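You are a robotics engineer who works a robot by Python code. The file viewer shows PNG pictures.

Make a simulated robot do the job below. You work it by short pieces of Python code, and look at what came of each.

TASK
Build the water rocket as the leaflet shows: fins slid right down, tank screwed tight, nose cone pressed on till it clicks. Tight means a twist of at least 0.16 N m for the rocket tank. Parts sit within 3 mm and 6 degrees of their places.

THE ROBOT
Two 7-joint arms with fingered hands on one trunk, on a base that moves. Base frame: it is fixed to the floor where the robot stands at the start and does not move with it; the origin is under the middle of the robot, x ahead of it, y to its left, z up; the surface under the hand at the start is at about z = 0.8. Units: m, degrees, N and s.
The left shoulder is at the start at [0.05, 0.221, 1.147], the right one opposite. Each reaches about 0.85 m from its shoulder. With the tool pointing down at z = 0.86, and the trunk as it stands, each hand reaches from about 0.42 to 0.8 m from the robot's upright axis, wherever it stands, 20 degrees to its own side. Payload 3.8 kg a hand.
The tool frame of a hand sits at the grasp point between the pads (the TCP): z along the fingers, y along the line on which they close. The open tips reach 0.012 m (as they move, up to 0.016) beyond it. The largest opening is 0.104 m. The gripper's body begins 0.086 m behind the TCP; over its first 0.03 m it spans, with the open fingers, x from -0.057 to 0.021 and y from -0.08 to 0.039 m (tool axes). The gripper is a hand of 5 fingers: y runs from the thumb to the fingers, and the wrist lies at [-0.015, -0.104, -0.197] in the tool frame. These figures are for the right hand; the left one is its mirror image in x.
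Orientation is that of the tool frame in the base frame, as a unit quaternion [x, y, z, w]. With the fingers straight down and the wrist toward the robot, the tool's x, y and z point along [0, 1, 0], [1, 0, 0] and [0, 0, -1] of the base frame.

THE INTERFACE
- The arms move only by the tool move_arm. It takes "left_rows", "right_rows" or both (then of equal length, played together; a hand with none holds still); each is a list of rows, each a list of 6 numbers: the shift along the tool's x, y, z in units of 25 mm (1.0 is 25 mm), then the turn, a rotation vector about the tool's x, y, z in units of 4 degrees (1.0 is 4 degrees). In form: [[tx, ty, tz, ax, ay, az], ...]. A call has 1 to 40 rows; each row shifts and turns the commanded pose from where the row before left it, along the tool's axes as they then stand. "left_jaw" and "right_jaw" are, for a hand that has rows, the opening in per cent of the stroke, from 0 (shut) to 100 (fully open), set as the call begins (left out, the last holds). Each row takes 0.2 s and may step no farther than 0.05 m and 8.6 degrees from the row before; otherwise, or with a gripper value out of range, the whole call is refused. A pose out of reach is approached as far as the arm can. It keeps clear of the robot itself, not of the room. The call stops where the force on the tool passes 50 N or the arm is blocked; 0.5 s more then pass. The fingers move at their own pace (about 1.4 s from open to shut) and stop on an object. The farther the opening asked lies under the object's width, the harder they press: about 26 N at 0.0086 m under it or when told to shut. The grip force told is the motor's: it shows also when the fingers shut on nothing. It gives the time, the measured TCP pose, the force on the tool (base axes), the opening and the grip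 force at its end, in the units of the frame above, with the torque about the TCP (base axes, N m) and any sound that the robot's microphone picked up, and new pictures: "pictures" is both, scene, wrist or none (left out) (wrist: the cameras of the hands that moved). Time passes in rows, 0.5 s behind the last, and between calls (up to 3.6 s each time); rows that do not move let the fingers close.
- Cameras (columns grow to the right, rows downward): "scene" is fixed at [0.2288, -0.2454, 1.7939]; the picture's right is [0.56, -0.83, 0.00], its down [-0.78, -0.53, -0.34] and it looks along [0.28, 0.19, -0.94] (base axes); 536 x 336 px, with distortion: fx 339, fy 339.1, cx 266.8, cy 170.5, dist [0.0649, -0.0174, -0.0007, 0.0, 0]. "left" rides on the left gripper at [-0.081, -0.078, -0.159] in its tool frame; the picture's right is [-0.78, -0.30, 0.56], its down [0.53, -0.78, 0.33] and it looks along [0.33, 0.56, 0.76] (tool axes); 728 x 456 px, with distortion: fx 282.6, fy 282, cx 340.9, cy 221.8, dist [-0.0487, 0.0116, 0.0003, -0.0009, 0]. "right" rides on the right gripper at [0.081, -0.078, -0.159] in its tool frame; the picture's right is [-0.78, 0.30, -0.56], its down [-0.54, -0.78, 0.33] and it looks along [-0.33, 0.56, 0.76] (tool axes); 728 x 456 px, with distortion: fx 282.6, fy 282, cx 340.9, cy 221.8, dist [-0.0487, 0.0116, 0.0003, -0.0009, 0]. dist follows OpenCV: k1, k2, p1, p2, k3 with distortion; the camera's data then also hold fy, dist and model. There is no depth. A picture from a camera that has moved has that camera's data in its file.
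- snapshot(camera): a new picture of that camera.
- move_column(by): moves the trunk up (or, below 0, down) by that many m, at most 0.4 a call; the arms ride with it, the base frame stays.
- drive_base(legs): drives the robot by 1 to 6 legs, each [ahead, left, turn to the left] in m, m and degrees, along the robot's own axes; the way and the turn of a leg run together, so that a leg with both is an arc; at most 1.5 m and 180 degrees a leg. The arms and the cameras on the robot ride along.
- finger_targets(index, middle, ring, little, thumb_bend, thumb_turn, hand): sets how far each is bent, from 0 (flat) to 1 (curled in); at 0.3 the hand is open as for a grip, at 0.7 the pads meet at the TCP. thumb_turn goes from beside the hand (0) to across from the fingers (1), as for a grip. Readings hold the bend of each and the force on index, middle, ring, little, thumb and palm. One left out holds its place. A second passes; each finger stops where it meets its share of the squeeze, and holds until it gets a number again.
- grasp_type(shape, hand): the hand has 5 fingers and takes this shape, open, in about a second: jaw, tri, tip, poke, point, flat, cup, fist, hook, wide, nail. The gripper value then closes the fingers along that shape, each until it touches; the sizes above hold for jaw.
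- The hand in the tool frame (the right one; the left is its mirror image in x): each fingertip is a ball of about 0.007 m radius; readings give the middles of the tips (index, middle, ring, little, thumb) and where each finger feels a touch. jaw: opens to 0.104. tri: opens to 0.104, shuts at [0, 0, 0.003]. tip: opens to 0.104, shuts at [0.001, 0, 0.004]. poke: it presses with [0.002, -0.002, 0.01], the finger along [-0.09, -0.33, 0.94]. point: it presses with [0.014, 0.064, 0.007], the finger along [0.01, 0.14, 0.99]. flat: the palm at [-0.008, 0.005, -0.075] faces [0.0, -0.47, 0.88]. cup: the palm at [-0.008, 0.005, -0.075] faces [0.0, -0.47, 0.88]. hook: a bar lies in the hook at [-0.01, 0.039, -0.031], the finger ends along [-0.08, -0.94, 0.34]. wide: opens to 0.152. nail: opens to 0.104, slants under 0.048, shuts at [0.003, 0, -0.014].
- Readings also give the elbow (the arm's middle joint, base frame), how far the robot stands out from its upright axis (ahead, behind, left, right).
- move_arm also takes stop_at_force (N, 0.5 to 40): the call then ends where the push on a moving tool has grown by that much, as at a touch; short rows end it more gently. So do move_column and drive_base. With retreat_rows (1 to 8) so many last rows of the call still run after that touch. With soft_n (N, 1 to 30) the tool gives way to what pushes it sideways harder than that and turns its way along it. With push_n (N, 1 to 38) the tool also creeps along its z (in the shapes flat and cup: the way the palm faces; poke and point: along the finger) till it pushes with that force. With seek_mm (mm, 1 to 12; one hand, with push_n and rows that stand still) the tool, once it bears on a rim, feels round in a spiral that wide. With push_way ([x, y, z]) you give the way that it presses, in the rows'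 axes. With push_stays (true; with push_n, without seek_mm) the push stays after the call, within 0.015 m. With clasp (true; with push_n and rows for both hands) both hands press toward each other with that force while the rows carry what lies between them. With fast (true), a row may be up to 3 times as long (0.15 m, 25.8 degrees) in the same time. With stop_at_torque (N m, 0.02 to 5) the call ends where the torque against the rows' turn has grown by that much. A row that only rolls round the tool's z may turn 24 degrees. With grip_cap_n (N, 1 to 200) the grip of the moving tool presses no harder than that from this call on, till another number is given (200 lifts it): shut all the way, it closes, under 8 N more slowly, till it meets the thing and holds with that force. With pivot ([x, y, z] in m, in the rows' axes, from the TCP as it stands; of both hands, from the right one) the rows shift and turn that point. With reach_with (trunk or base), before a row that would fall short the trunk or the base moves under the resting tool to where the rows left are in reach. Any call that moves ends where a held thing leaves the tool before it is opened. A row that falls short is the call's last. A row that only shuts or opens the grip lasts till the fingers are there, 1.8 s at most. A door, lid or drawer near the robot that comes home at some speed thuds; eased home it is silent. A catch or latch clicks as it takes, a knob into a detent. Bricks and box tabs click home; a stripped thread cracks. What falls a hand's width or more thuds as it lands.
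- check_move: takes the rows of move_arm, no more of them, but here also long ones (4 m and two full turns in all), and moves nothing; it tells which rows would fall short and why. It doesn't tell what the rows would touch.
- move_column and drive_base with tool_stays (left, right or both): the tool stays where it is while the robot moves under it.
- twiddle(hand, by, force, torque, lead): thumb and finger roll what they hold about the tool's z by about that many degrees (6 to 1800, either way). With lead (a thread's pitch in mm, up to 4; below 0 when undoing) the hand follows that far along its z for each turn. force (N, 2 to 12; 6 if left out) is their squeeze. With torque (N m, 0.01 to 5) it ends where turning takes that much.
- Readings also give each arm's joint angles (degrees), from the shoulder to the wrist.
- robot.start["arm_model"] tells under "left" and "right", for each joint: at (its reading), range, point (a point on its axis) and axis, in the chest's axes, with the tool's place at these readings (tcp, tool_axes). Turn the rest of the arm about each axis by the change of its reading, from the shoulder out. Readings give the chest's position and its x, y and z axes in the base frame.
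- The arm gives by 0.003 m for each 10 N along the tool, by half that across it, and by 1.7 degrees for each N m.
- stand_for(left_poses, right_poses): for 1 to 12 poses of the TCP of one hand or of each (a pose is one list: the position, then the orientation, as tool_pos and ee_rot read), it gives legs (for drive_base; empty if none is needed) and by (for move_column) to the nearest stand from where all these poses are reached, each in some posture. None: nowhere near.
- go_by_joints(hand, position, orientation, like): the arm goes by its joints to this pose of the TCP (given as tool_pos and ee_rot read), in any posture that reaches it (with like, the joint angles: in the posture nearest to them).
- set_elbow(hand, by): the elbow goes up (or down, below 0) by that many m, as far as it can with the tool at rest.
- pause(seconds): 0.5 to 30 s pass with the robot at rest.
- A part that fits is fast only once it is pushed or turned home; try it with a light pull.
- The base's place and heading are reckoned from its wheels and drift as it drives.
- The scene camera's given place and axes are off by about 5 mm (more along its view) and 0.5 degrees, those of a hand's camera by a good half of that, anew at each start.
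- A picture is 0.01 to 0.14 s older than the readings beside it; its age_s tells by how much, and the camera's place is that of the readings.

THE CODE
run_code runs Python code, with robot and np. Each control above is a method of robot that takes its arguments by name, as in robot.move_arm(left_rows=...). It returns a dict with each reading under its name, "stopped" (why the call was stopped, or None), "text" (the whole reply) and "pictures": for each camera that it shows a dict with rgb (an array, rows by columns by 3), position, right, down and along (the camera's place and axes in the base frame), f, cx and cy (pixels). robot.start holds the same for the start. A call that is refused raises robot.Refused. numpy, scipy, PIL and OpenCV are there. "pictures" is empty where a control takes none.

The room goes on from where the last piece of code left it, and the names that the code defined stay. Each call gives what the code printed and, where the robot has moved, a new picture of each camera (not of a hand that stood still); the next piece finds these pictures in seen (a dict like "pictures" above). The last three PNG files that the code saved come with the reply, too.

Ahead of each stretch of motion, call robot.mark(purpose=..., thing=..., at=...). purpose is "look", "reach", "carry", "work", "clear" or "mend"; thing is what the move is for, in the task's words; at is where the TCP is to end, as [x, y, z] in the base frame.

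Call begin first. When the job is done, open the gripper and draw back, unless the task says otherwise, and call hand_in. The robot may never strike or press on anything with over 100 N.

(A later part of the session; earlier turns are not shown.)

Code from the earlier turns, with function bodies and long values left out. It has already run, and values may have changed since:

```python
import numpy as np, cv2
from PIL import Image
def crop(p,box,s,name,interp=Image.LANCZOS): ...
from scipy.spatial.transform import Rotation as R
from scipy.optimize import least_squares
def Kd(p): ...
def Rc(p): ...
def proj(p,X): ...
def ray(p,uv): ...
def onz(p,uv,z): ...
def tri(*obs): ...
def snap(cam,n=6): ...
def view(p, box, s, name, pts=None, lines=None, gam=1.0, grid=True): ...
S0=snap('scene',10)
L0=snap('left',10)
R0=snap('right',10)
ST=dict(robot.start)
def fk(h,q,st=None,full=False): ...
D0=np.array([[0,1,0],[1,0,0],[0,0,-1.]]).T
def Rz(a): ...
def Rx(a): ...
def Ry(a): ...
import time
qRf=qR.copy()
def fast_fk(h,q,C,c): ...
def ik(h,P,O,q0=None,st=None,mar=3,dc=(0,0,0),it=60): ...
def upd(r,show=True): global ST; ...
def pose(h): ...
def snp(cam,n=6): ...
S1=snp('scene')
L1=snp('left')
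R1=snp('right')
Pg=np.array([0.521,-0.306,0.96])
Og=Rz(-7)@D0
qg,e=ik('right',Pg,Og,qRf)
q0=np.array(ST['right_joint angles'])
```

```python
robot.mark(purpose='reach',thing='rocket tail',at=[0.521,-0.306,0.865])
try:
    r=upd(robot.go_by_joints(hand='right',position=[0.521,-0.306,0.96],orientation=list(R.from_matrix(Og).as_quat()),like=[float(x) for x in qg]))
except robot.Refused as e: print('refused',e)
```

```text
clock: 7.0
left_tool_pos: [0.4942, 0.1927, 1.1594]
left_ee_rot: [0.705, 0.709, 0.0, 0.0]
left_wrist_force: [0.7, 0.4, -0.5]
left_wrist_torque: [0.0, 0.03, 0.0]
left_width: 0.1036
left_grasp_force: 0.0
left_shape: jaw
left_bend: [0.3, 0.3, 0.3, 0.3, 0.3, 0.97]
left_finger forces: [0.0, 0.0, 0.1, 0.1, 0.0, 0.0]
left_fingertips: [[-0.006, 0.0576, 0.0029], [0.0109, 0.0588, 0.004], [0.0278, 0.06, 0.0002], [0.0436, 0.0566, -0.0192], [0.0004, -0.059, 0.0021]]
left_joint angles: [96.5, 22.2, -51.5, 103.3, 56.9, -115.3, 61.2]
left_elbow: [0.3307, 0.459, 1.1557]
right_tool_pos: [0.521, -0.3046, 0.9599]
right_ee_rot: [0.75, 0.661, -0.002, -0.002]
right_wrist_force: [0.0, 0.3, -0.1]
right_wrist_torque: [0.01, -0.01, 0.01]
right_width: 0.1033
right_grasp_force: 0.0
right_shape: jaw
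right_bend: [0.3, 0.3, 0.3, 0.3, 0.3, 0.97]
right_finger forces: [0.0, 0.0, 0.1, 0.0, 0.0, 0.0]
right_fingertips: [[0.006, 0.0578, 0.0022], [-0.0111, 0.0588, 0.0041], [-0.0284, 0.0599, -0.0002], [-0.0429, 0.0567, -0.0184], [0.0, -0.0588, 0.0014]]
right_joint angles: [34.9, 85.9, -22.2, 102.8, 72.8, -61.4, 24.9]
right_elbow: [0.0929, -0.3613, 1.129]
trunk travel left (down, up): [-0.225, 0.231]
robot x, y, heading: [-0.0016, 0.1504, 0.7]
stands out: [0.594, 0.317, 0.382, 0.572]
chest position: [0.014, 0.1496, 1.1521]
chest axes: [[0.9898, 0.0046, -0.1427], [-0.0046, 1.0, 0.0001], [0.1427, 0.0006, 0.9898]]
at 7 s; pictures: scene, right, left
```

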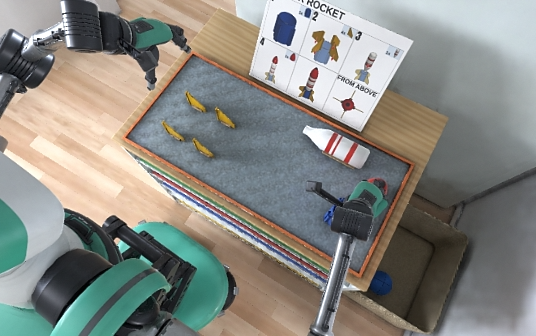

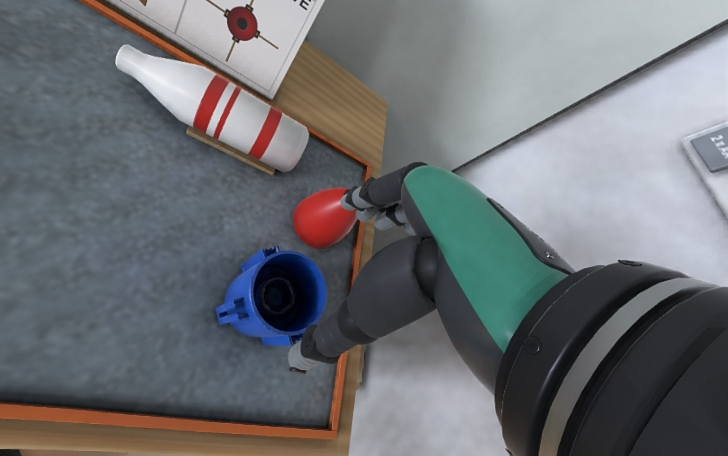

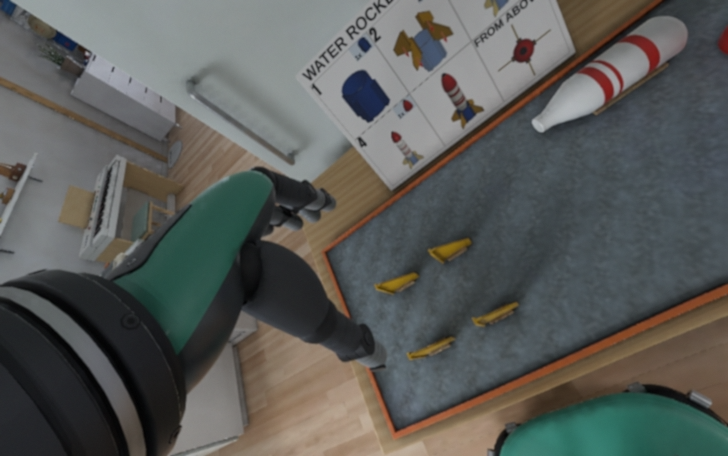

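```python
S2=snp('scene');L2=snp('left');R2=snp('right')
from scipy import ndimage as ndi
GX=np.arange(0.36,0.80,0.0007);GY=np.arange(-0.43,0.41,0.0007)
def rect(p,z):
    X,Y=np.meshgrid(GX,GY,indexing='ij'); W=np.c_[X.ravel(),Y.ravel(),np.full(X.size,z)]
    c=(W-p['position'])@Rc(p).T
    ok=(c[:,2]>0.02)&(np.hypot(c[:,0],c[:,1])<1.75*c[:,2])
    uv=proj(p,W).astype(np.float32); uv[~ok]=-50
    im=cv2.remap(p['f32'].astype(np.float32),uv[:,0].reshape(X.shape),uv[:,1].reshape(X.shape),cv2.INTER_CUBIC,borderValue=(0,0,0))
    return im
ims=[rect(p,0.802) for p in (S2,L2,R0,R1,R2)]
Image.fromarray(np.clip(np.vstack([i[::-1,::-1] for i in ims[:2]]),0,255).astype(np.uint8)).save('a.png')
Image.fromarray(np.clip(np.vstack([i[::-1,::-1] for i in ims[3:]]),0,255).astype(np.uint8)).save('b.png')
view(R2,(205,235,340,360),9,'c.png',gam=.6)
```

```text
at 7 s; pictures: a.png, b.png, c.png
```

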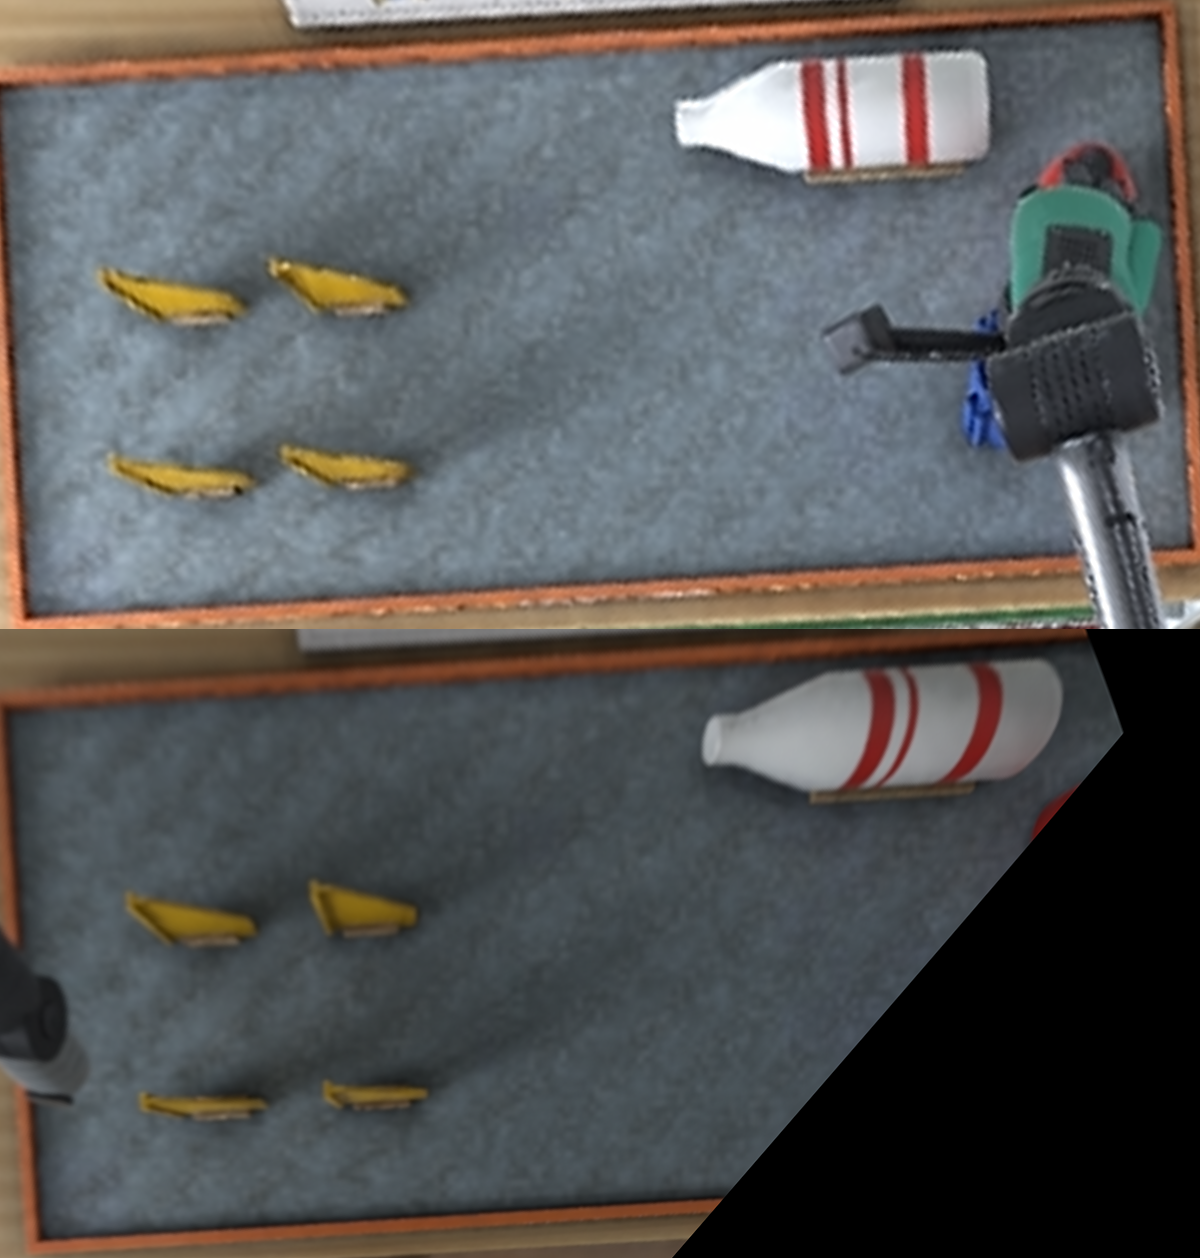

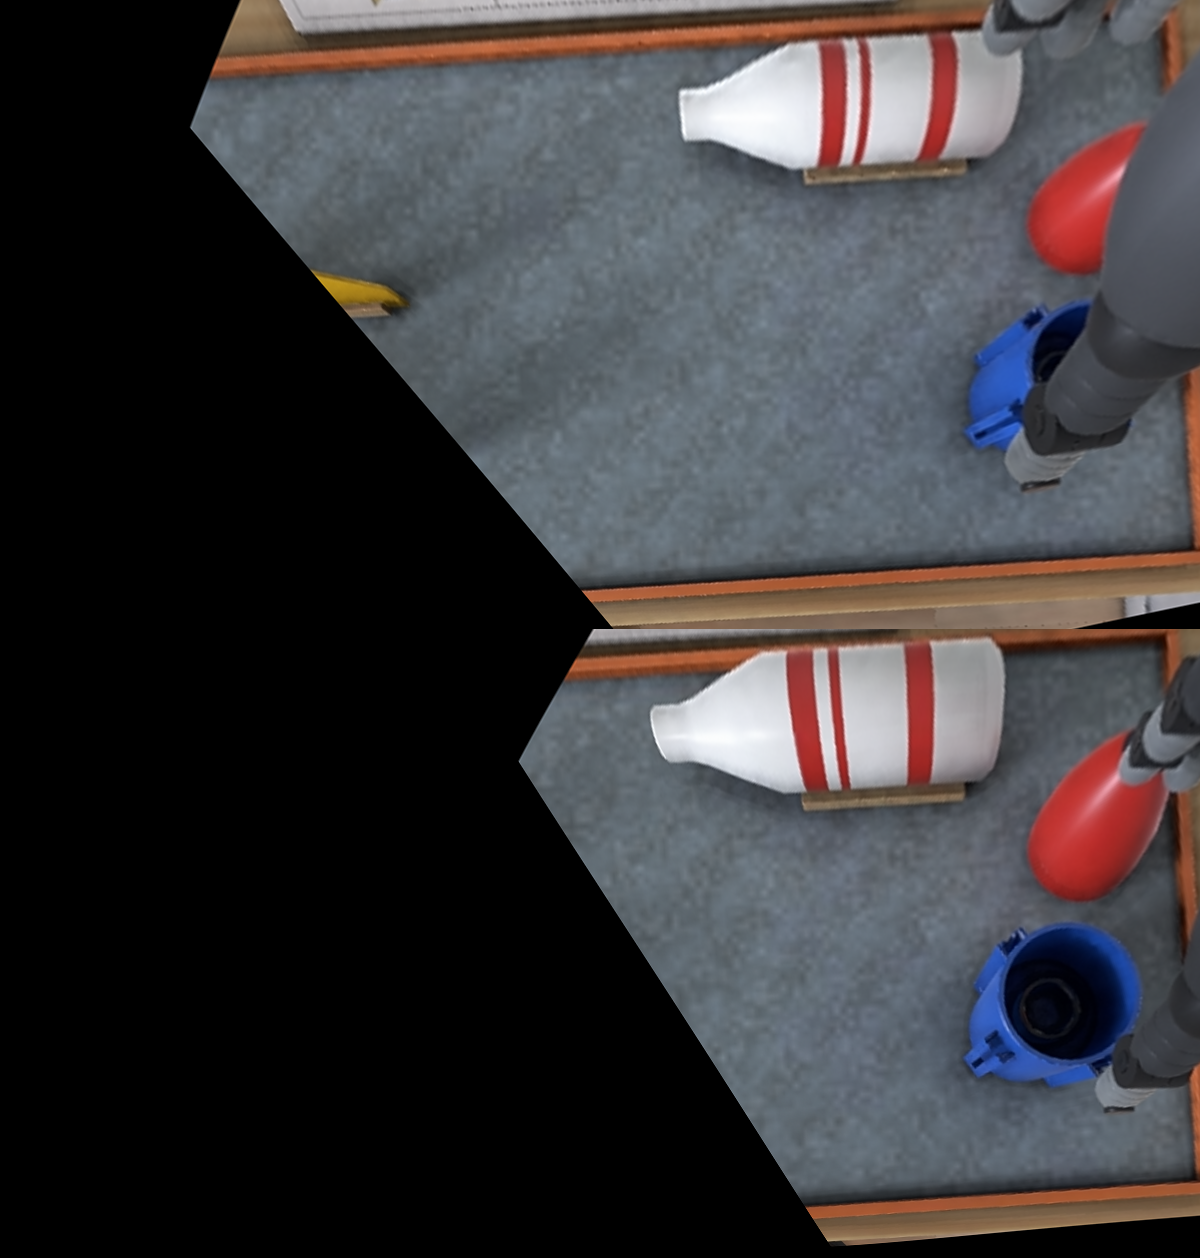

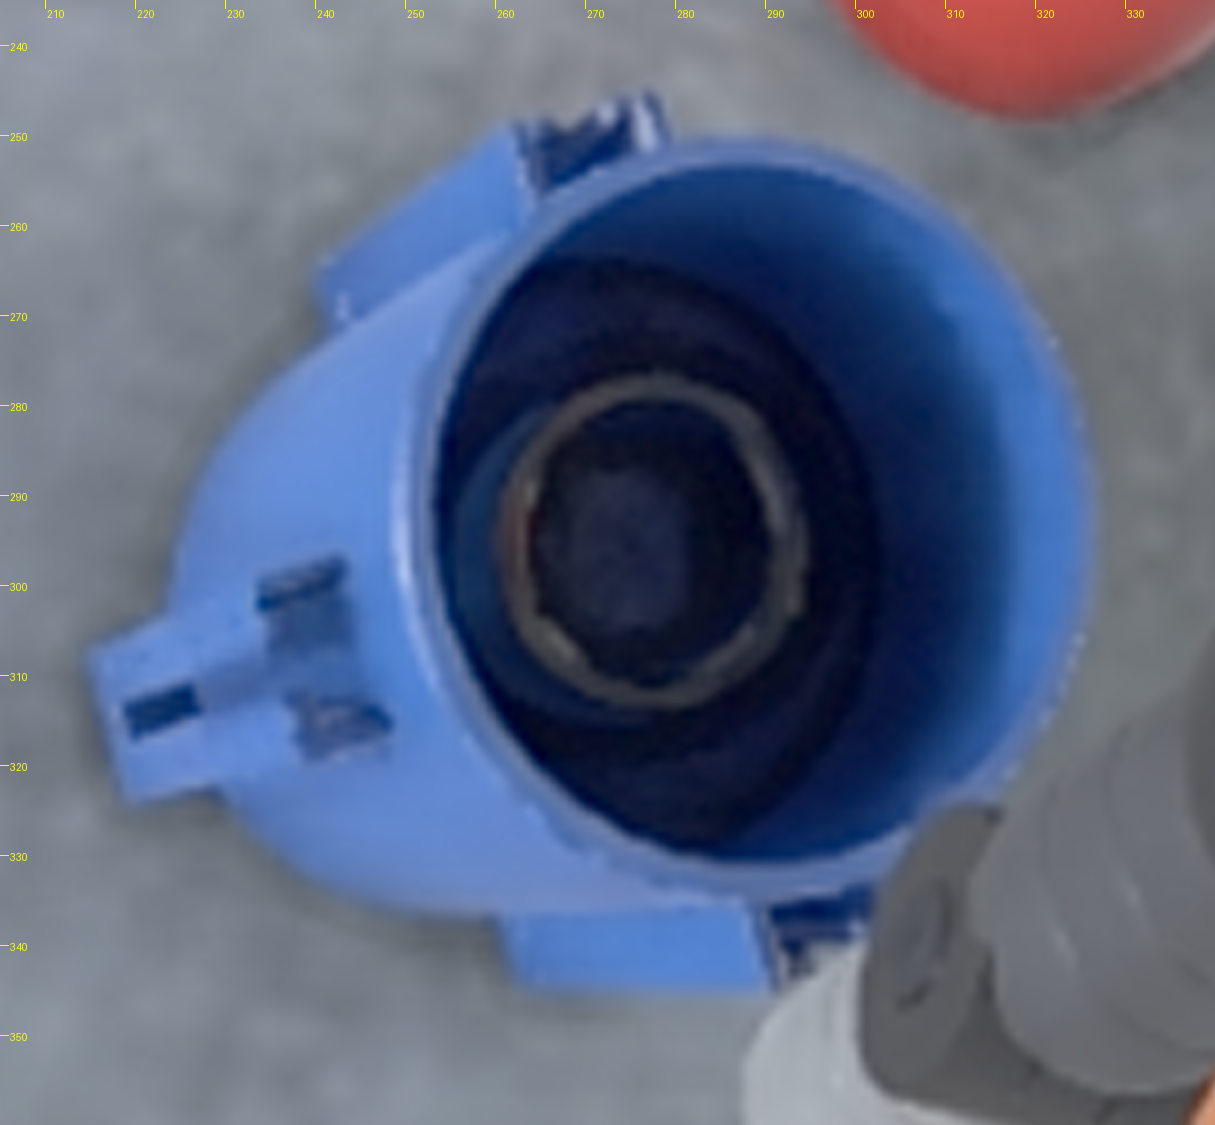

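```python
RES=0.001
GX=np.arange(0.36,0.80,RES);GY=np.arange(-0.43,0.41,RES)
PICS=[]; CAL={'scene':np.zeros(6),'left':np.zeros(6),'right':np.zeros(6)}; Z0=0.802; DRIFT=np.zeros(3); MATCH={}
def corr(p,m=None,e=None,dr=None):
    # corrected camera: mount error m (cam axes: mm, deg), per-picture error e (world about TCP: mm, deg), drift for pre-drive pictures
    m=CAL[p['cam']] if m is None else m; e=p.get('e',np.zeros(6)) if e is None else e
    M=Rc(p).T; pos=p['position']+M@m[:3]*1e-3; M=M@cv2.Rodrigues(np.radians(m[3:]))[0]
    if p['cam']!='scene':
        Q=cv2.Rodrigues(np.radians(e[3:]))[0]; pos=p['P']+Q@(pos-p['P'])+e[:3]*1e-3; M=Q@M
        if p.get('pre'):
            dr=DRIFT if dr is None else dr; Q=Rz(dr[2]); pos=Q@pos+np.r_[dr[:2]*1e-3,0]; M=Q@M
    q=dict(p); q.update(position=pos,right=M[:,0],down=M[:,1],along=M[:,2]); return q
def feat(p):
    im=rect(corr(p),Z0); g=im.mean(2)+1e-3
    r_,g_,b_=im[...,0],im[...,1],im[...,2]
    ok=(g>25)&(g<185)&(b_/g>0.98)&(b_/g<1.2)&(r_/g>0.8)&(r_/g<1.0)
    ok=ndi.binary_erosion(ndi.binary_closing(ok,iterations=1),iterations=3)
    l=np.log(np.clip(g,5,255)); w=ok.astype(np.float32)
    f=ndi.gaussian_filter(l*w,1.3)/(ndi.gaussian_filter(w,1.3)+1e-6)-ndi.gaussian_filter(l*w,5)/(ndi.gaussian_filter(w,5)+1e-6)
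    return (np.clip(f,-.08,.08)*w).astype(np.float32),ok
def norm_uv(p,uv):
    K,d=Kd(p); n=cv2.undistortPointsIter(np.array(uv,float)[:,None,:],K,d,None,None,(3,50,1e-10))[:,0]; return np.c_[n,np.ones(len(n))]
def match(i,j,F,srch=12,h=20,step=28):
    (a,oa),(b,ob)=F[i],F[j]; A=[];B=[]
    for x in range(h+srch,len(GX)-h-srch,step):
        for y in range(h+srch,len(GY)-h-srch,step):
            if oa[x-h:x+h+1,y-h:y+h+1].mean()<.9 or ob[x-h:x+h+1,y-h:y+h+1].mean()<.9: continue
            c=cv2.matchTemplate(b[x-h-srch:x+h+srch+1,y-h-srch:y+h+srch+1],a[x-h:x+h+1,y-h:y+h+1],cv2.TM_CCOEFF_NORMED)
            u,v=np.unravel_index(c.argmax(),c.shape)
            if c[u,v]<.6 or min(u,v)==0 or max(u,v)==2*srch: continue
            du=.5*(c[u-1,v]-c[u+1,v])/(c[u-1,v]-2*c[u,v]+c[u+1,v]); dv=.5*(c[u,v-1]-c[u,v+1])/(c[u,v-1]-2*c[u,v]+c[u,v+1])
            A.append([GX[x],GY[y],Z0]);B.append([GX[x]+(u+du-srch)*RES,GY[y]+(v+dv-srch)*RES,Z0])
    if len(A)<4: return None
    return norm_uv(PICS[i],proj(corr(PICS[i]),A)),norm_uv(PICS[j],proj(corr(PICS[j]),B))
FE={}
def addpic(p,name,srch=12,maxp=7):
    p['name']=name; p['e']=np.zeros(6); PICS.append(p); j=len(PICS)-1
    for i in range(j+1): 
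        if i not in FE: FE[i]=feat(PICS[i])
    ov=sorted(range(j),key=lambda i:-(FE[i][1]&FE[j][1]).sum()*(2 if PICS[i]['cam']=='right' else 1))
    for i in ov[:maxp]:
        m=match(i,j,FE,srch)
        if m is not None: MATCH[i,j]=m
def solve(verbose=True):
    global Z0,DRIFT
    cams=['scene','left','right']; n=len(PICS)
    def unpack(x): return {c:x[6*k:6*k+6] for k,c in enumerate(cams)},x[18]*1e-3+.8,x[19:22],x[22:].reshape(n,6)
    sm={'scene':np.array([5,5,8,.5,.5,.5])/1.5,'left':np.array([3,3,4,.3,.3,.3])/1.5,'right':np.array([3,3,4,.3,.3,.3])/1.5}
    se=np.array([.4,.4,.4,.12,.12,.12])
    def f(x,det=False):
        cal,z,dr,E=unpack(x); C=[corr(p,cal[p['cam']],E[k],dr) for k,p in enumerate(PICS)]; Ms=[np.array([c['right'],c['down'],c['along']]) for c in C]; out=[];dd={}
        def hit(k,nv):
            v=nv@Ms[k]; return C[k]['position'][:2]+v[:,:2]*((z-C[k]['position'][2])/v[:,2])[:,None]
        for (i,j),(a,b) in MATCH.items():
            d=(hit(i,a)-hit(j,b)).ravel()*1000; dd[i,j]=d; d=d/0.4; out.append(d/(1+d*d/4)**.25*.6)
        if det: return dd
        return np.concatenate(out+[cal[c]/sm[c] for c in cams]+[(E/se).ravel(),dr/[3,3,.5]])
    x0=np.r_[np.concatenate([CAL[c] for c in cams]),(Z0-.8)*1e3,DRIFT,np.concatenate([p['e'] for p in PICS])]
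    s=least_squares(f,x0,method='lm',max_nfev=8*len(x0))
    cal,Z0,DRIFT,E=unpack(s.x); CAL.update(cal)
    for k,p in enumerate(PICS): p['e']=E[k]
    FE.clear()
    if verbose:
        sd=np.sqrt(np.diag(np.linalg.inv(s.jac.T@s.jac)))
        for k,c in enumerate(cams): print(c,CAL[c].round(2),sd[6*k:6*k+6].round(2))
        print('Z0',round(Z0,4),sd[18].round(2),'drift',DRIFT.round(2))
        for p in PICS: print(p['name'],p['e'].round(2))
        dd=f(s.x,True); print({PICS[i]['name']+PICS[j]['name']:(len(d)//2,float(np.median(abs(d)).round(2))) for (i,j),d in dd.items()})
L0['pre']=True;R0['pre']=True
t=time.time()
for p,nm in ((S2,'S2'),(R0,'R0'),(L0,'L0'),(R1,'R1'),(L1,'L1'),(R2,'R2'),(L2,'L2')): addpic(p,nm,srch=15)
solve();print(time.time()-t)
```

```text
scene [-1.69  2.64  9.68  0.13  0.19 -0.18] [1.53 1.45 2.28 0.05 0.06 0.11]
left [-0.53  0.74 -3.39 -0.37  0.22  0.24] [1.45 1.37 1.72 0.1  0.08 0.11]
right [0.66 0.37 0.4  0.06 0.13 0.07] [1.38 1.32 1.76 0.09 0.08 0.11]
Z0 0.8087 2.39 drift [1.08 0.89 0.1 ]
S2 [0. 0. 0. 0. 0. 0.]
R0 [ 0.08 -0.62  0.25  0.02  0.01  0.02]
L0 [-0.06  0.64  0.35  0.06  0.08 -0.07]
R1 [ 0.06 -0.09  0.25 -0.04 -0.06 -0.02]
L1 [-0.11 -0.29 -0.85  0.03  0.12  0.  ]
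R2 [-0.05  0.69 -0.5   0.02 -0.01 -0.02]
L2 [ 0.11 -0.35  0.57 -0.08 -0.03  0.04]
{'S2R0': (81, 0.07), 'S2L0': (163, 0.07), 'R0L0': (86, 0.05), 'R0R1': (93, 0.04), 'S2R1': (132, 0.05), 'L0R1': (142, 0.06), 'R1L1': (119, 0.04), 'L0L1': (163, 0.06), 'S2L1': (168, 0.05), 'R0L1': (66, 0.05), 'R1R2': (68, 0.05), 'R0R2': (71, 0.06), 'S2R2': (56, 0.07), 'L0R2': (64, 0.07), 'L1R2': (45, 0.05), 'R1L2': (118, 0.05), 'L1L2': (199, 0.06), 'L0L2': (162, 0.06), 'S2L2': (167, 0.06), 'R0L2': (65, 0.05), 'R2L2': (44, 0.07)}
7.636373281478882
at 7 s; pictures: none, as the robot has not moved
```

```python
def T3(*obs):
    X,e=tri(*[(corr(p),u) for p,u in obs]); return X,np.array(e).ravel()
print('A bot1',T3((R2,(215,308.5)),(R0,(181.3,282.5)),(L0,(662,206.5))))
print('A bot2',T3((R2,(219.3,324)),(R0,(183,294.5)),(L0,(679.5,211))))
print('A top1',T3((R2,(233.7,300)),(R0,(189.3,272.3)),(L0,(684.5,182))))
print('A top2',T3((R2,(238.5,319)),(R0,(190.5,286.5)),(L0,(704,187))))
print('B bot',T3((R2,(262.5,344.5)),(R0,(216.3,317))))
print('B top',T3((R2,(290.5,345)),(R0,(229.5,312))))
def samp(p,uv,ch=None):
    a=p['f32']; 
    return np.stack([ndi.map_coordinates(a[...,k],[uv[...,1],uv[...,0]],order=3,mode='nearest') for k in range(3)],-1)
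def edges(p,uv,nrm,fn,rng=2.5,sign=-1):
    # strongest edge of fn(rgb) along nrm; sign=-1: falling
    s=np.arange(-rng,rng+.01,.1); U=uv[:,None,:]+s[None,:,None]*nrm[:,None,:]
    if 'spl' not in p: p['spl']=[ndi.spline_filter(p['f32'][...,k]) for k in range(3)]
    c=np.stack([ndi.map_coordinates(p['spl'][k],[U[...,1],U[...,0]],order=3,prefilter=False,mode='nearest') for k in range(3)],-1)
    g=np.gradient(ndi.gaussian_filter1d(fn(c),4,axis=1,mode='nearest'),axis=1)*10*sign
    k=g.argmax(1); ok=(k>1)&(k<len(s)-2)
    return uv+s[k][:,None]*nrm,g[np.arange(len(k)),k]*ok
def circ(c,r,z,a=None):
    a=np.radians(np.arange(0,361,6.) if a is None else a); return np.c_[c[0]+r*np.cos(a),c[1]+r*np.sin(a),np.full(len(a),z)]
def nrm2(p,X,Xt,Xo):
    u=proj(p,X);t=proj(p,Xt)-u;n=np.c_[t[:,1],-t[:,0]];n/=np.linalg.norm(n,axis=1)[:,None]
    n*=np.sign(((proj(p,Xo)-u)*n).sum(1))[:,None]; return u,n
def fitcirc(ps,x0,fn,sign,thr,rng=3,its=4,fixz=False):
    x=np.array(x0,float);a=np.arange(0,360,4.)
    for it in range(its):
        obs=[]
        for p in ps:
            q=corr(p);u,n=nrm2(q,circ(x,x[2],x[3],a),circ(x,x[2],x[3],a+.5),circ(x,x[2]+.001,x[3],a))
            e,g=edges(p,u,n,fn,rng if it<2 else 1.5,sign); k=(g>thr)&(u[:,0]<p['rgb'].shape[1]-4); obs.append((q,a[k],e[k],n[k]))
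        f=lambda y:np.concatenate([((proj(q,circ(y,y[2],y[3],aa))-e)*n).sum(1) for q,aa,e,n in obs])
        s=least_squares(f,x,loss='cauchy',f_scale=.3,x_scale=.001);x=s.x
    return x,len(s.fun),np.median(abs(s.fun))
lum=lambda c:c.mean(-1); blue=lambda c:c[...,2]-c[...,0]
print('inner rim',fitcirc([R0,R2,L0,S1],[.519,-.304,.034,.889],lum,1,8))
print('outer rim',fitcirc([R0,R2,L0,S1],[.519,-.304,.036,.889],blue,-1,15))
print('socket out',fitcirc([R0,R2,L0],[.519,-.304,.017,.86],lambda c:c[...,0],-1,3))
print('socket in',fitcirc([R0,R2,L0],[.519,-.304,.014,.86],lambda c:c[...,0],1,3))
```

```text
A bot1 (array([ 0.499 , -0.2643,  0.8098]), array([ 0.1, -0.6,  0. ,  0. ,  0.4,  0.3]))
A bot2 (array([ 0.4863, -0.2743,  0.8076]), array([-0.1, -0.2, -0.4,  0.6, -0.4, -0.5]))
A top1 (array([ 0.4987, -0.2645,  0.8841]), array([ 1. , -0.4,  0.1, -0.8,  0.7,  1.1]))
A top2 (array([ 0.4865, -0.2739,  0.88  ]), array([ 0.4, -0.1,  0.1, -0.4,  0.3,  0.4]))
B bot (array([ 0.4801, -0.3263,  0.8018]), array([ 0.3, -0.5, -0.3,  0.3]))
B top (array([ 0.4801, -0.3253,  0.8759]), array([ 0.5, -0.7, -0.5,  0.5]))
inner rim (array([ 0.5188, -0.304 ,  0.0327,  0.894 ]), 267, np.float64(0.10059916472459227))
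outer rim (array([ 0.5185, -0.3036,  0.0363,  0.8931]), 187, np.float64(0.19727757114344951))
socket out (array([ 0.5192, -0.3044,  0.017 ,  0.864 ]), 234, np.float64(0.1901999668785021))
socket in (array([ 0.5197, -0.3048,  0.0144,  0.8605]), 252, np.float64(0.4622903197164723))
at 7 s; pictures: none, as the robot has not moved
```

```python
from scipy.spatial.transform import Slerp
def path(h,wps,vmax=0.04,wmax=8.0,blend=0.03,n=None,start=None,ease=True):
    P0_,O0_=start or pose(h); Ps=[P0_]+[np.array(w[0],float) for w in wps]; Os=[O0_]+[w[1] for w in wps]
    d=[max(np.linalg.norm(Ps[i+1]-Ps[i])/vmax,np.degrees(R.from_matrix(Os[i].T@Os[i+1]).magnitude())/wmax,1e-3) for i in range(len(wps))]
    T=np.r_[0,np.cumsum(d)]; tt=np.linspace(0,T[-1],2001)
    Pp=np.stack([np.interp(tt,T,np.array(Ps)[:,k]) for k in range(3)],1)
    Q=Slerp(T,R.from_matrix(Os))(np.clip(tt,0,T[-1])).as_quat()
    for i in range(1,len(Q)):
        if Q[i]@Q[i-1]<0: Q[i]*=-1
    if len(wps)>1 and blend>0:
        w=int(min(blend/vmax/T[-1]*2000,600))
        def sm(A):
            B=np.r_[2*A[0]-A[w:0:-1],A,2*A[-1]-A[-2:-w-2:-1]]; return ndi.uniform_filter1d(B,2*w+1,axis=0)[w:-w]
        if w>0: Pp=sm(Pp);Q=sm(Q)
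    if n is None: n=int(np.ceil(T[-1]+(1.3 if ease else 0)))
    v=np.ones(n)
    if ease and n>=3: v[0]=.5;v[-1]=.35;v[-2]=.8 if n>3 else 1
    s=np.r_[0,np.cumsum(v)]/v.sum(); idx=np.round(s*2000).astype(int)
    return [(Pp[i],R.from_quat(Q[i]).as_matrix()) for i in idx]
def rows_of(ps):
    out=[]
    for (p0,o0),(p1,o1) in zip(ps[:-1],ps[1:]):
        out.append([float(x) for x in np.r_[o0.T@(p1-p0)/0.025,np.degrees(R.from_matrix(o0.T@o1).as_rotvec())/4]])
    return out
def go(right=None,left=None,show=False,check=False,pk={},still=0,**kw):
    a={}
    ps={h:path(h,w,**pk) for h,w in (('right',right),('left',left)) if w}
    n=max(len(v)-1 for v in ps.values())
    for h,w in (('right',right),('left',left)):
        if w: a[h+'_rows']=rows_of(path(h,w,**{**pk,'n':n}))+[[0]*6]*still
    if check: print(n,robot.check_move(**a)['text']); return
    r=upd(robot.move_arm(**a,**kw),show)
    if not show: brief(r,[h for h in ps],{'right':right,'left':left})
    return r
def brief(r,hs=('right',),w=None):
    print('t',r['clock'],'stopped:',r['stopped'],[l for l in r['text'].split('\n') if not l.startswith(('left_','right_','clock','trunk','robot x','stands','chest'))])
    for h in hs:
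        P,O=pose(h); s=f"{h} P {P} yaw {np.degrees(np.arctan2(O[1,1],O[0,1])):.1f} z {O[:,2].round(3)} F {r[h+'_wrist_force']} T {r[h+'_wrist_torque']} w {r[h+'_width']} g {r[h+'_grasp_force']} ff {r[h+'_finger forces']} q {r[h+'_joint angles']}"
        if w and w.get(h): s+=f" err_mm {((P-w[h][-1][0])*1000).round(1)} deg {np.degrees(R.from_matrix(O@w[h][-1][1].T).as_rotvec()).round(1)}"
        print(s)
r=upd(robot.grasp_type(shape='tri',hand='right'),False); print(r['right_fingertips'],r['right_bend'],r['right_width'])
Ot=Rz(-8)@D0; Pt=np.array([0.5187,-0.304,0.873])+Ot@np.array([0.002,0,0])
go(right=[(Pt,Ot)],left=[([0.55,0.50,0.98],Rz(-45)@D0)],check=True)
```

```text
[[0.0093, 0.0577, 0.0035], [-0.0086, 0.0589, 0.0038], [-0.0248, -0.007, -0.0499], [-0.0367, -0.0094, -0.0562], [0.0, -0.0588, 0.0014]] [0.31, 0.3, 0.92, 0.92, 0.3, 0.97] 0.1021
11 every row is in reach
left fingertips at the last pose, as now bent (base frame): [[0.587, 0.454, 0.977], [0.6, 0.466, 0.976], [0.613, 0.477, 0.98], [0.621, 0.49, 0.999], [0.509, 0.541, 0.978]]
right fingertips at the last pose, as now bent (base frame): [[0.578, -0.303, 0.87], [0.576, -0.321, 0.869], [0.509, -0.327, 0.924], [0.505, -0.339, 0.929], [0.461, -0.295, 0.871]]
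at 8 s; pictures: scene
```

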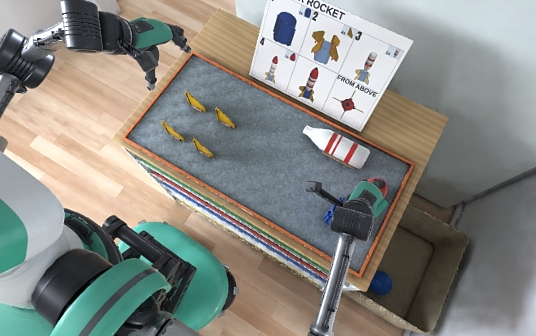

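```python
Pt=np.array([0.5187,-0.304,0.881])
robot.mark(purpose='reach',thing='rocket tail',at=list(Pt))
r=go(right=[(Pt,Ot)],left=[([0.55,0.50,0.98],Rz(-45)@D0)],right_jaw=90)
R3=snp('right');L3=snp('left')
```

```text
t 10.6 stopped: None ["left joints allow a turn about the tool's z of: [70.0, -210.0]", "right joints allow a turn about the tool's z of: [180.0, -120.0]"]
right P [ 0.5188 -0.3037  0.8812] yaw -7.9 z [ 0.003  0.003 -1.   ] F [-0.7, -0.2, -0.7] T [-0.02, 0.01, 0.02] w 0.0943 g 0.0 ff [0.0, 0.0, 0.0, 0.0, 0.1, 0.1] q [27.3, 85.3, -27.5, 102.3, 66.2, -49.4, 30.4] err_mm [0.1 0.3 0.2] deg [ 0.2 -0.2  0.1]
left P [0.5515 0.4991 0.9772] yaw -45.3 z [ 0.007 -0.001 -1.   ] F [1.2, 0.5, 0.3] T [-0.01, 0.04, -0.01] w 0.1036 g 0.1 ff [0.0, 0.1, 0.0, 0.1, 0.0, 0.0] q [63.9, 66.8, -41.7, 88.0, 95.5, -73.4, -31.9] err_mm [ 1.5 -0.9 -2.8] deg [-0.1 -0.4 -0.3]
at 11 s; pictures: scene, right, left
```

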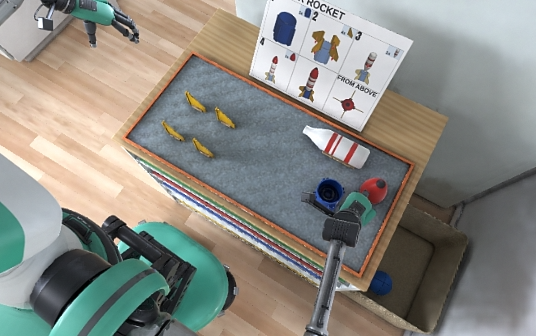

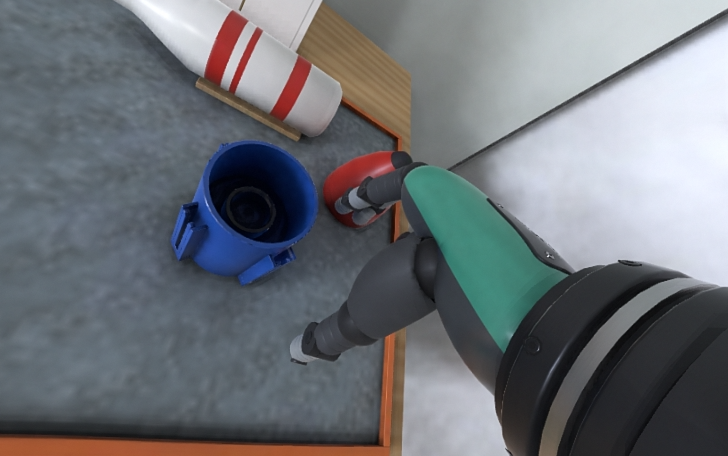

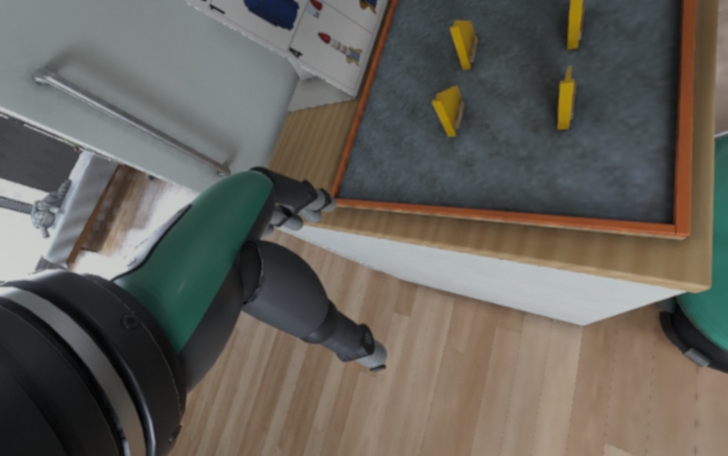

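```python
S3=snp('scene')
addpic(R3,'R3');addpic(L3,'L3');solve()
print('inner rim',fitcirc([S3],[*onz(corr(S3),(329.5,191),.894)[:2],.033,.894],lum,1,8))
c0=onz(corr(R3),(262,191),.894);print(c0)
print('inner rim',fitcirc([R3,S3],[*c0[:2],.033,.894],lum,1,8,rng=5))
d=np.abs(S3['f32']-S1['f32']).mean(2)
Image.fromarray(np.clip(d*4,0,255).astype(np.uint8)).crop((280,100,440,260)).resize((800,800)).save('a.png')
view(R3,(160,125,420,380),4.4,'b.png',gam=.6)
view(L3,(420,0,600,150),6.5,'c.png',gam=.6)
```

```text
scene [-2.08  4.31  7.93  0.09  0.18 -0.16] [1.32 1.24 1.87 0.04 0.05 0.08]
left [ 0.15  1.92 -5.14 -0.39  0.26  0.26] [1.1  0.91 1.4  0.07 0.07 0.08]
right [ 0.97  2.46 -0.7   0.05  0.11  0.06] [1.15 1.05 1.41 0.08 0.07 0.08]
Z0 0.8084 1.66 drift [1.03 0.78 0.08]
S2 [0. 0. 0. 0. 0. 0.]
R0 [ 0.05 -0.63  0.22  0.02  0.03  0.02]
L0 [-0.03  0.64  0.18  0.06  0.07 -0.05]
R1 [-0.12 -0.13  0.24 -0.05 -0.04 -0.04]
L1 [-0.07 -0.36 -1.11  0.03  0.11 -0.01]
R2 [-0.19  0.24 -0.64  0.01  0.   -0.04]
L2 [ 0.16 -0.43  0.34 -0.08 -0.03  0.03]
R3 [ 0.27  0.42  0.18  0.03 -0.05  0.07]
L3 [-0.02  0.24  0.64  0.02  0.   -0.01]
{'S2R0': (81, 0.07), 'S2L0': (163, 0.07), 'R0L0': (86, 0.05), 'R0R1': (93, 0.04), 'S2R1': (132, 0.06), 'L0R1': (142, 0.06), 'R1L1': (119, 0.04), 'L0L1': (163, 0.06), 'S2L1': (168, 0.05), 'R0L1': (66, 0.05), 'R1R2': (68, 0.05), 'R0R2': (71, 0.06), 'S2R2': (56, 0.08), 'L0R2': (64, 0.07), 'L1R2': (45, 0.05), 'R1L2': (118, 0.04), 'L1L2': (199, 0.06), 'L0L2': (162, 0.05), 'S2L2': (167, 0.06), 'R0L2': (65, 0.05), 'R2L2': (44, 0.08), 'R1R3': (32, 0.07), 'R2R3': (34, 0.06), 'R0R3': (35, 0.06), 'S2R3': (30, 0.12), 'L0R3': (30, 0.09), 'L1R3': (22, 0.09), 'L2R3': (22, 0.09), 'L0L3': (48, 0.11), 'L2L3': (73, 0.09), 'L1L3': (73, 0.09), 'S2L3': (74, 0.08), 'R1L3': (23, 0.09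), 'R0L3': (7, 0.18)}
inner rim (array([ 0.8957, -0.2372,  0.0694, -0.0958]), 90, np.float64(0.18844714113889355))
[ 0.5416 -0.239   0.894 ]
inner rim (array([ 0.5435, -0.2414,  0.0328,  0.8938]), 163, np.float64(0.10199340200586823))
at 11 s; pictures: a.png, b.png, c.png
```

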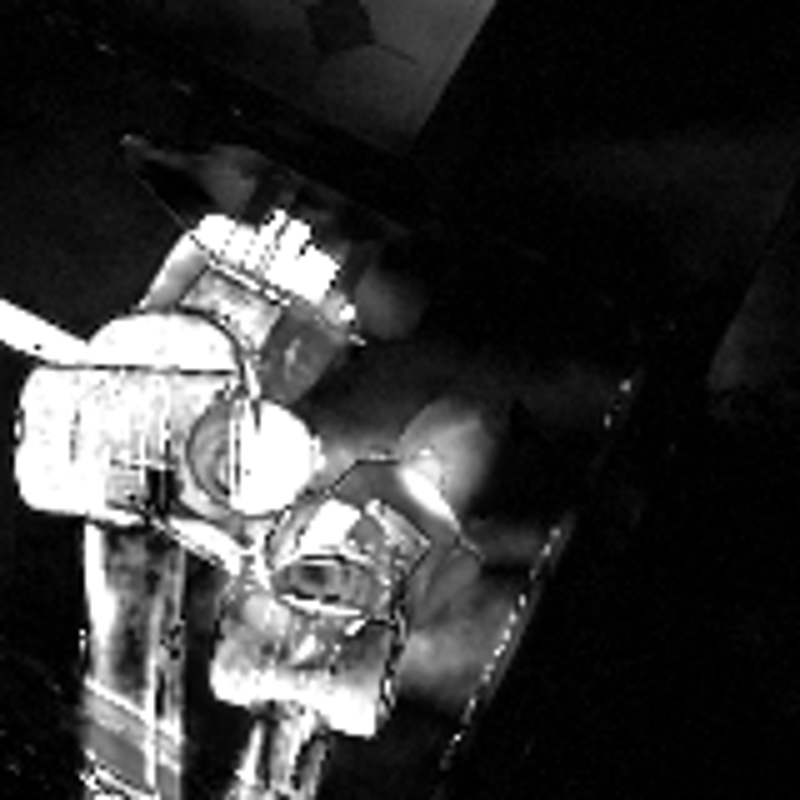

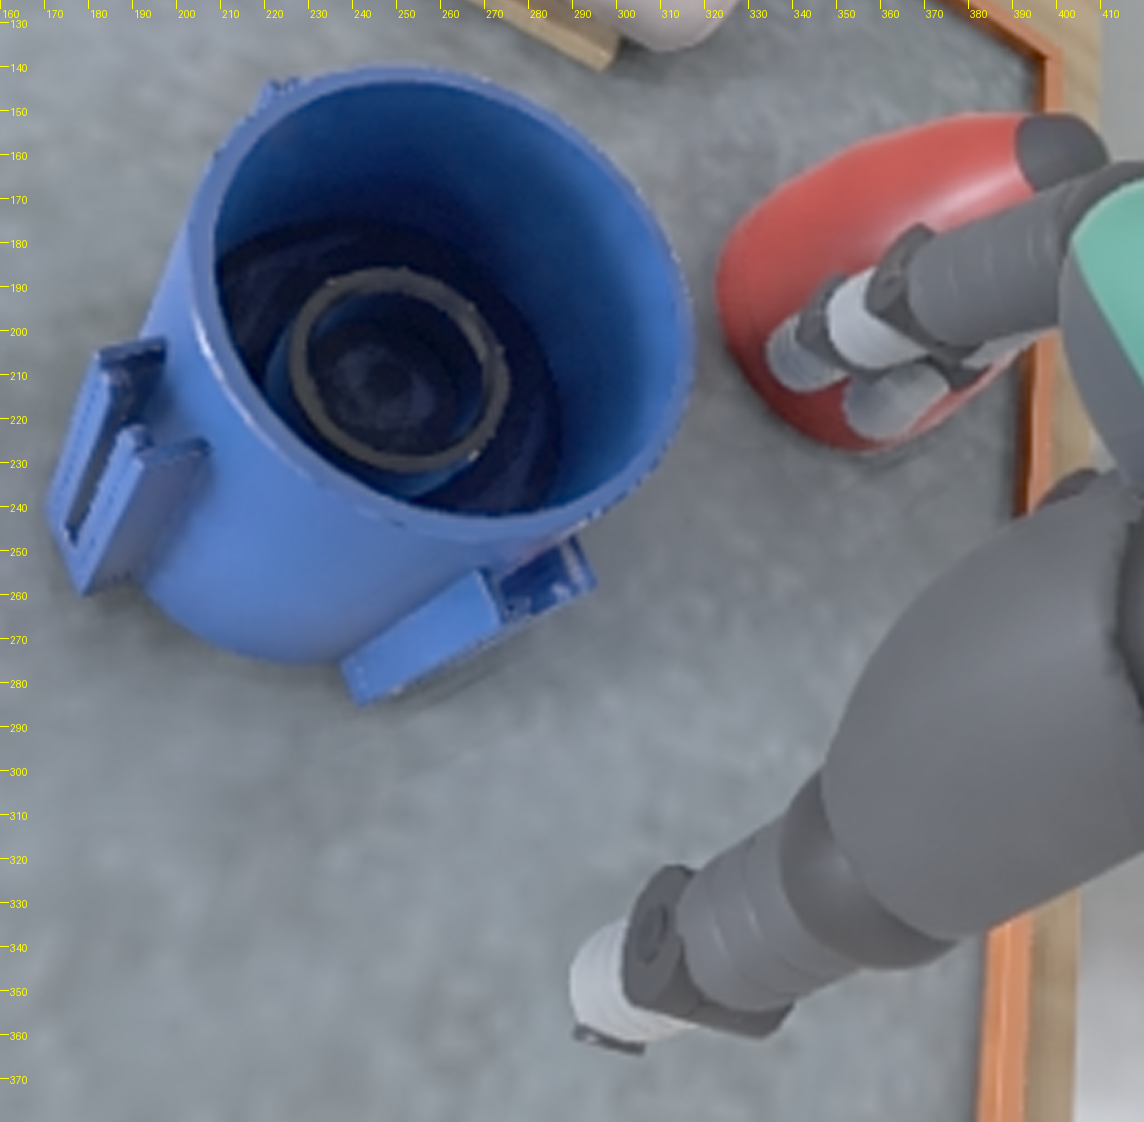

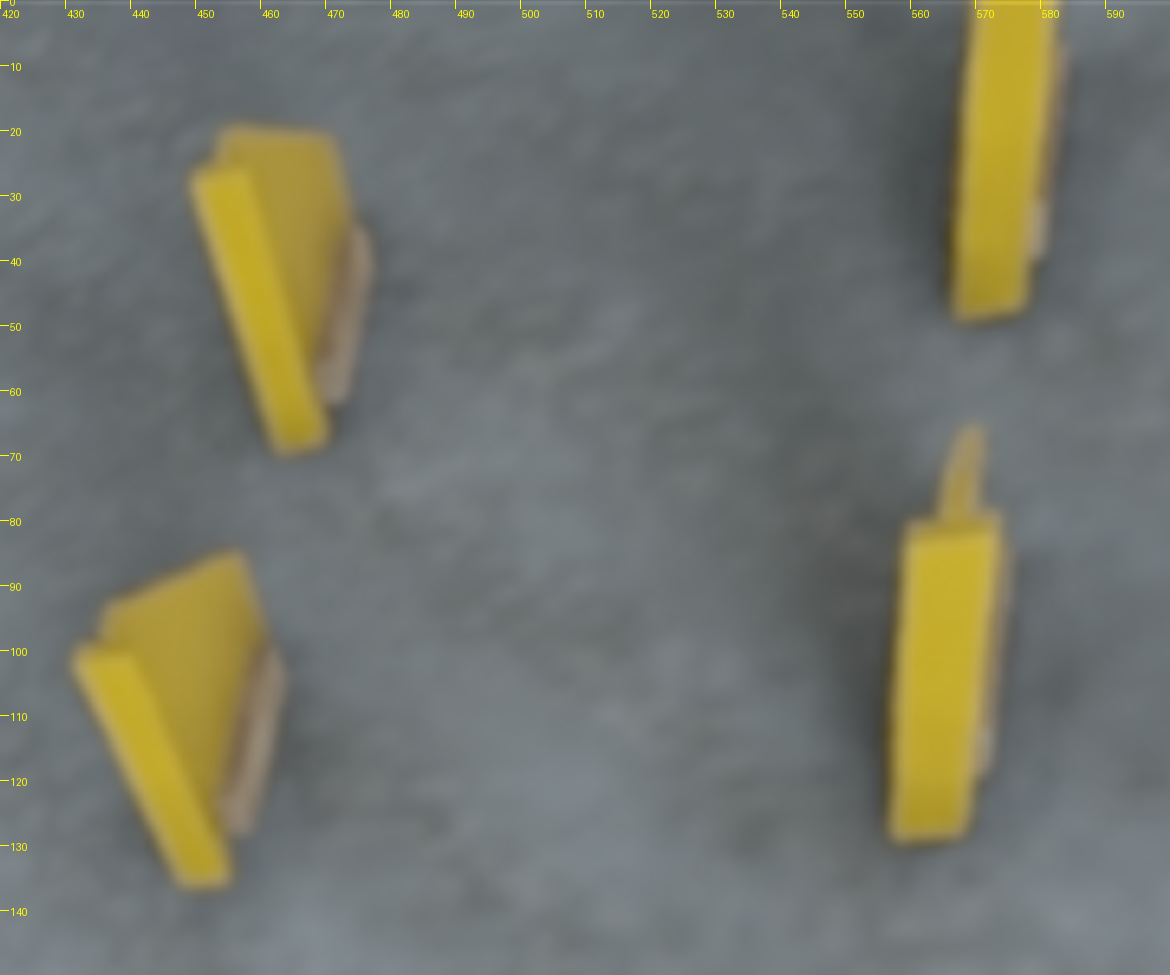

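```python
from scipy.spatial import ConvexHull
def contour(p,fn,box,frac=.5,thr=None,minc=20,step=1.0):
    # sub-pixel outline points of a colour measure, with outward normals
    a=fn(p['f32']); x0,y0,x1,y1=[int(v) for v in box]; x0=max(x0,1);y0=max(y0,1);x1=min(x1,a.shape[1]-1);y1=min(y1,a.shape[0]-1)
    m=np.zeros(a.shape,np.uint8); m[y0:y1,x0:x1]=a[y0:y1,x0:x1]>thr
    cs,_=cv2.findContours(m,cv2.RETR_LIST,cv2.CHAIN_APPROX_NONE)
    uv=np.concatenate([c[:,0] for c in cs if len(c)>minc]).astype(float)
    uv=uv[(uv[:,0]>x0+2)&(uv[:,0]<x1-3)&(uv[:,1]>y0+2)&(uv[:,1]<y1-3)]
    g=ndi.gaussian_filter(m.astype(float),1.3); gy,gx=np.gradient(g); n=-np.c_[gx[uv[:,1].astype(int),uv[:,0].astype(int)],gy[uv[:,1].astype(int),uv[:,0].astype(int)]]
    k=np.linalg.norm(n,axis=1)>.05; uv=uv[k]; n=n[k]/np.linalg.norm(n[k],axis=1)[:,None]
    e,gr=edges(p,uv+.3*n,n,fn,2.0,-1); k=gr>2
    out=np.stack([ndi.map_coordinates(p['f32'][...,c],[(e+2.5*n)[:,1],(e+2.5*n)[:,0]],order=1,mode='nearest') for c in range(3)],-1)
    return e[k],n[k],out[k]
def sdist(q,parts,e):
    D=[]
    for V in parts:
        u=proj(q,V); H=ConvexHull(u); D.append((e@H.equations[:,:2].T+H.equations[:,2]).max(1))
    return np.min(D,0)
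def undist(p,e):
    n=norm_uv(p,e); return n[:,:2]*[p['f'],p['fy']]+[p['cx'],p['cy']]
def nod(q): 
    q=dict(q); q['dist']=np.zeros(5); return q
def boxv(x,y,z): return np.array([[a,b,c] for a in x for b in y for c in z])
TG=dict(Ro=.0358,H=.0855,Rs=.0437,Ws=.008,Hs=.072,Ri=.0328)
def tailparts(x,g=None,z0=None):
    g=g or TG; z0=Z0 if z0 is None else z0; a=np.arange(0,360,5.)
    parts=[np.r_[circ(x,g['Ro'],z0,a),circ(x,g['Ro'],z0+g['H'],a)]]
    for k in range(4): parts.append(boxv((.03,g['Rs']),(-g['Ws'],g['Ws']),(0,g['Hs']))@Rz(x[2]+90*k).T+[x[0],x[1],z0])
    return parts
def boxof(q,V,m=12):
    u=proj(q,np.concatenate(V)); return (*(u.min(0)-m),*(u.max(0)+m))
def tailobs(p,x):
    q=corr(p); e,n,o=contour(p,blue,boxof(q,tailparts(x)),thr=42 if p['cam']!='left' else 32)
    k=(o.mean(1)>45)&(blue(o)<30)&(blue(o)>-5); e=e[k]; eu=undist(p,e); k=abs(sdist(nod(q),tailparts(x),eu))<5
    return nod(q),eu[k],e[k]
def outline(parts):
    L=[]
    for V in parts:
        if len(V)==8:
            L+=[np.linspace(V[i],V[j],5) for i in range(8) for j in range(i) if bin(i^j).count('1')==1]
        else: n=len(V)//2; L+=[np.r_[V[:n],V[:1]],np.r_[V[n:],V[n:n+1]]]
    return L
xs=[np.array([.5187,-.304,37.]),np.array([.5435,-.2414,37.])]
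keys=['Ro','H','Rs','Ws','Hs']
for it in range(2):
    ob=[(0,tailobs(R0,xs[0])),(0,tailobs(R2,xs[0])),(0,tailobs(L0,xs[0])),(1,tailobs(R3,xs[1])),(0,tailobs(S1,xs[0])),(1,tailobs(S3,xs[1]))]
    def f(y):
        g=dict(TG,**dict(zip(keys,y[6:11]))); return np.concatenate([sdist(q,tailparts(y[3*k:3*k+3],g),e) for k,(q,e,_) in ob])
    s=least_squares(f,np.r_[xs[0],xs[1],[TG[k] for k in keys]],loss='cauchy',f_scale=.3,x_scale=[.001,.001,1]*2+[.001]*5)
    xs=[s.x[:3],s.x[3:6]];TG.update(dict(zip(keys,s.x[6:]))); print(xs,TG,np.median(abs(s.fun)),len(s.fun))
view(corr(R3),(160,125,330,300),6.5,'a.png',gam=.6,lines=outline(tailparts(xs[1])))
view(R3,(165,190,225,270),14,'b.png',gam=.8)
view(R3,(235,230,305,295),14,'c.png',gam=.8)
```

```text
[array([ 0.5165, -0.3053, 36.9474]), array([ 0.5437, -0.2413, 43.0798])] {'Ro': np.float64(0.03591499325762841), 'H': np.float64(0.084376157807023), 'Rs': np.float64(0.043792215225741477), 'Ws': np.float64(0.008509322327011914), 'Hs': np.float64(0.06911433018409516), 'Ri': 0.0328} 0.15132309998756455 1259
[array([ 0.5166, -0.3053, 36.9431]), array([ 0.5438, -0.2413, 43.042 ])] {'Ro': np.float64(0.0359295677602368), 'H': np.float64(0.0843242224390153), 'Rs': np.float64(0.043773793619809806), 'Ws': np.float64(0.008545746184444898), 'Hs': np.float64(0.0692263949688009), 'Ri': 0.0328} 0.15588622783846517 1274
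at 11 s; pictures: a.png, b.png, c.png
```

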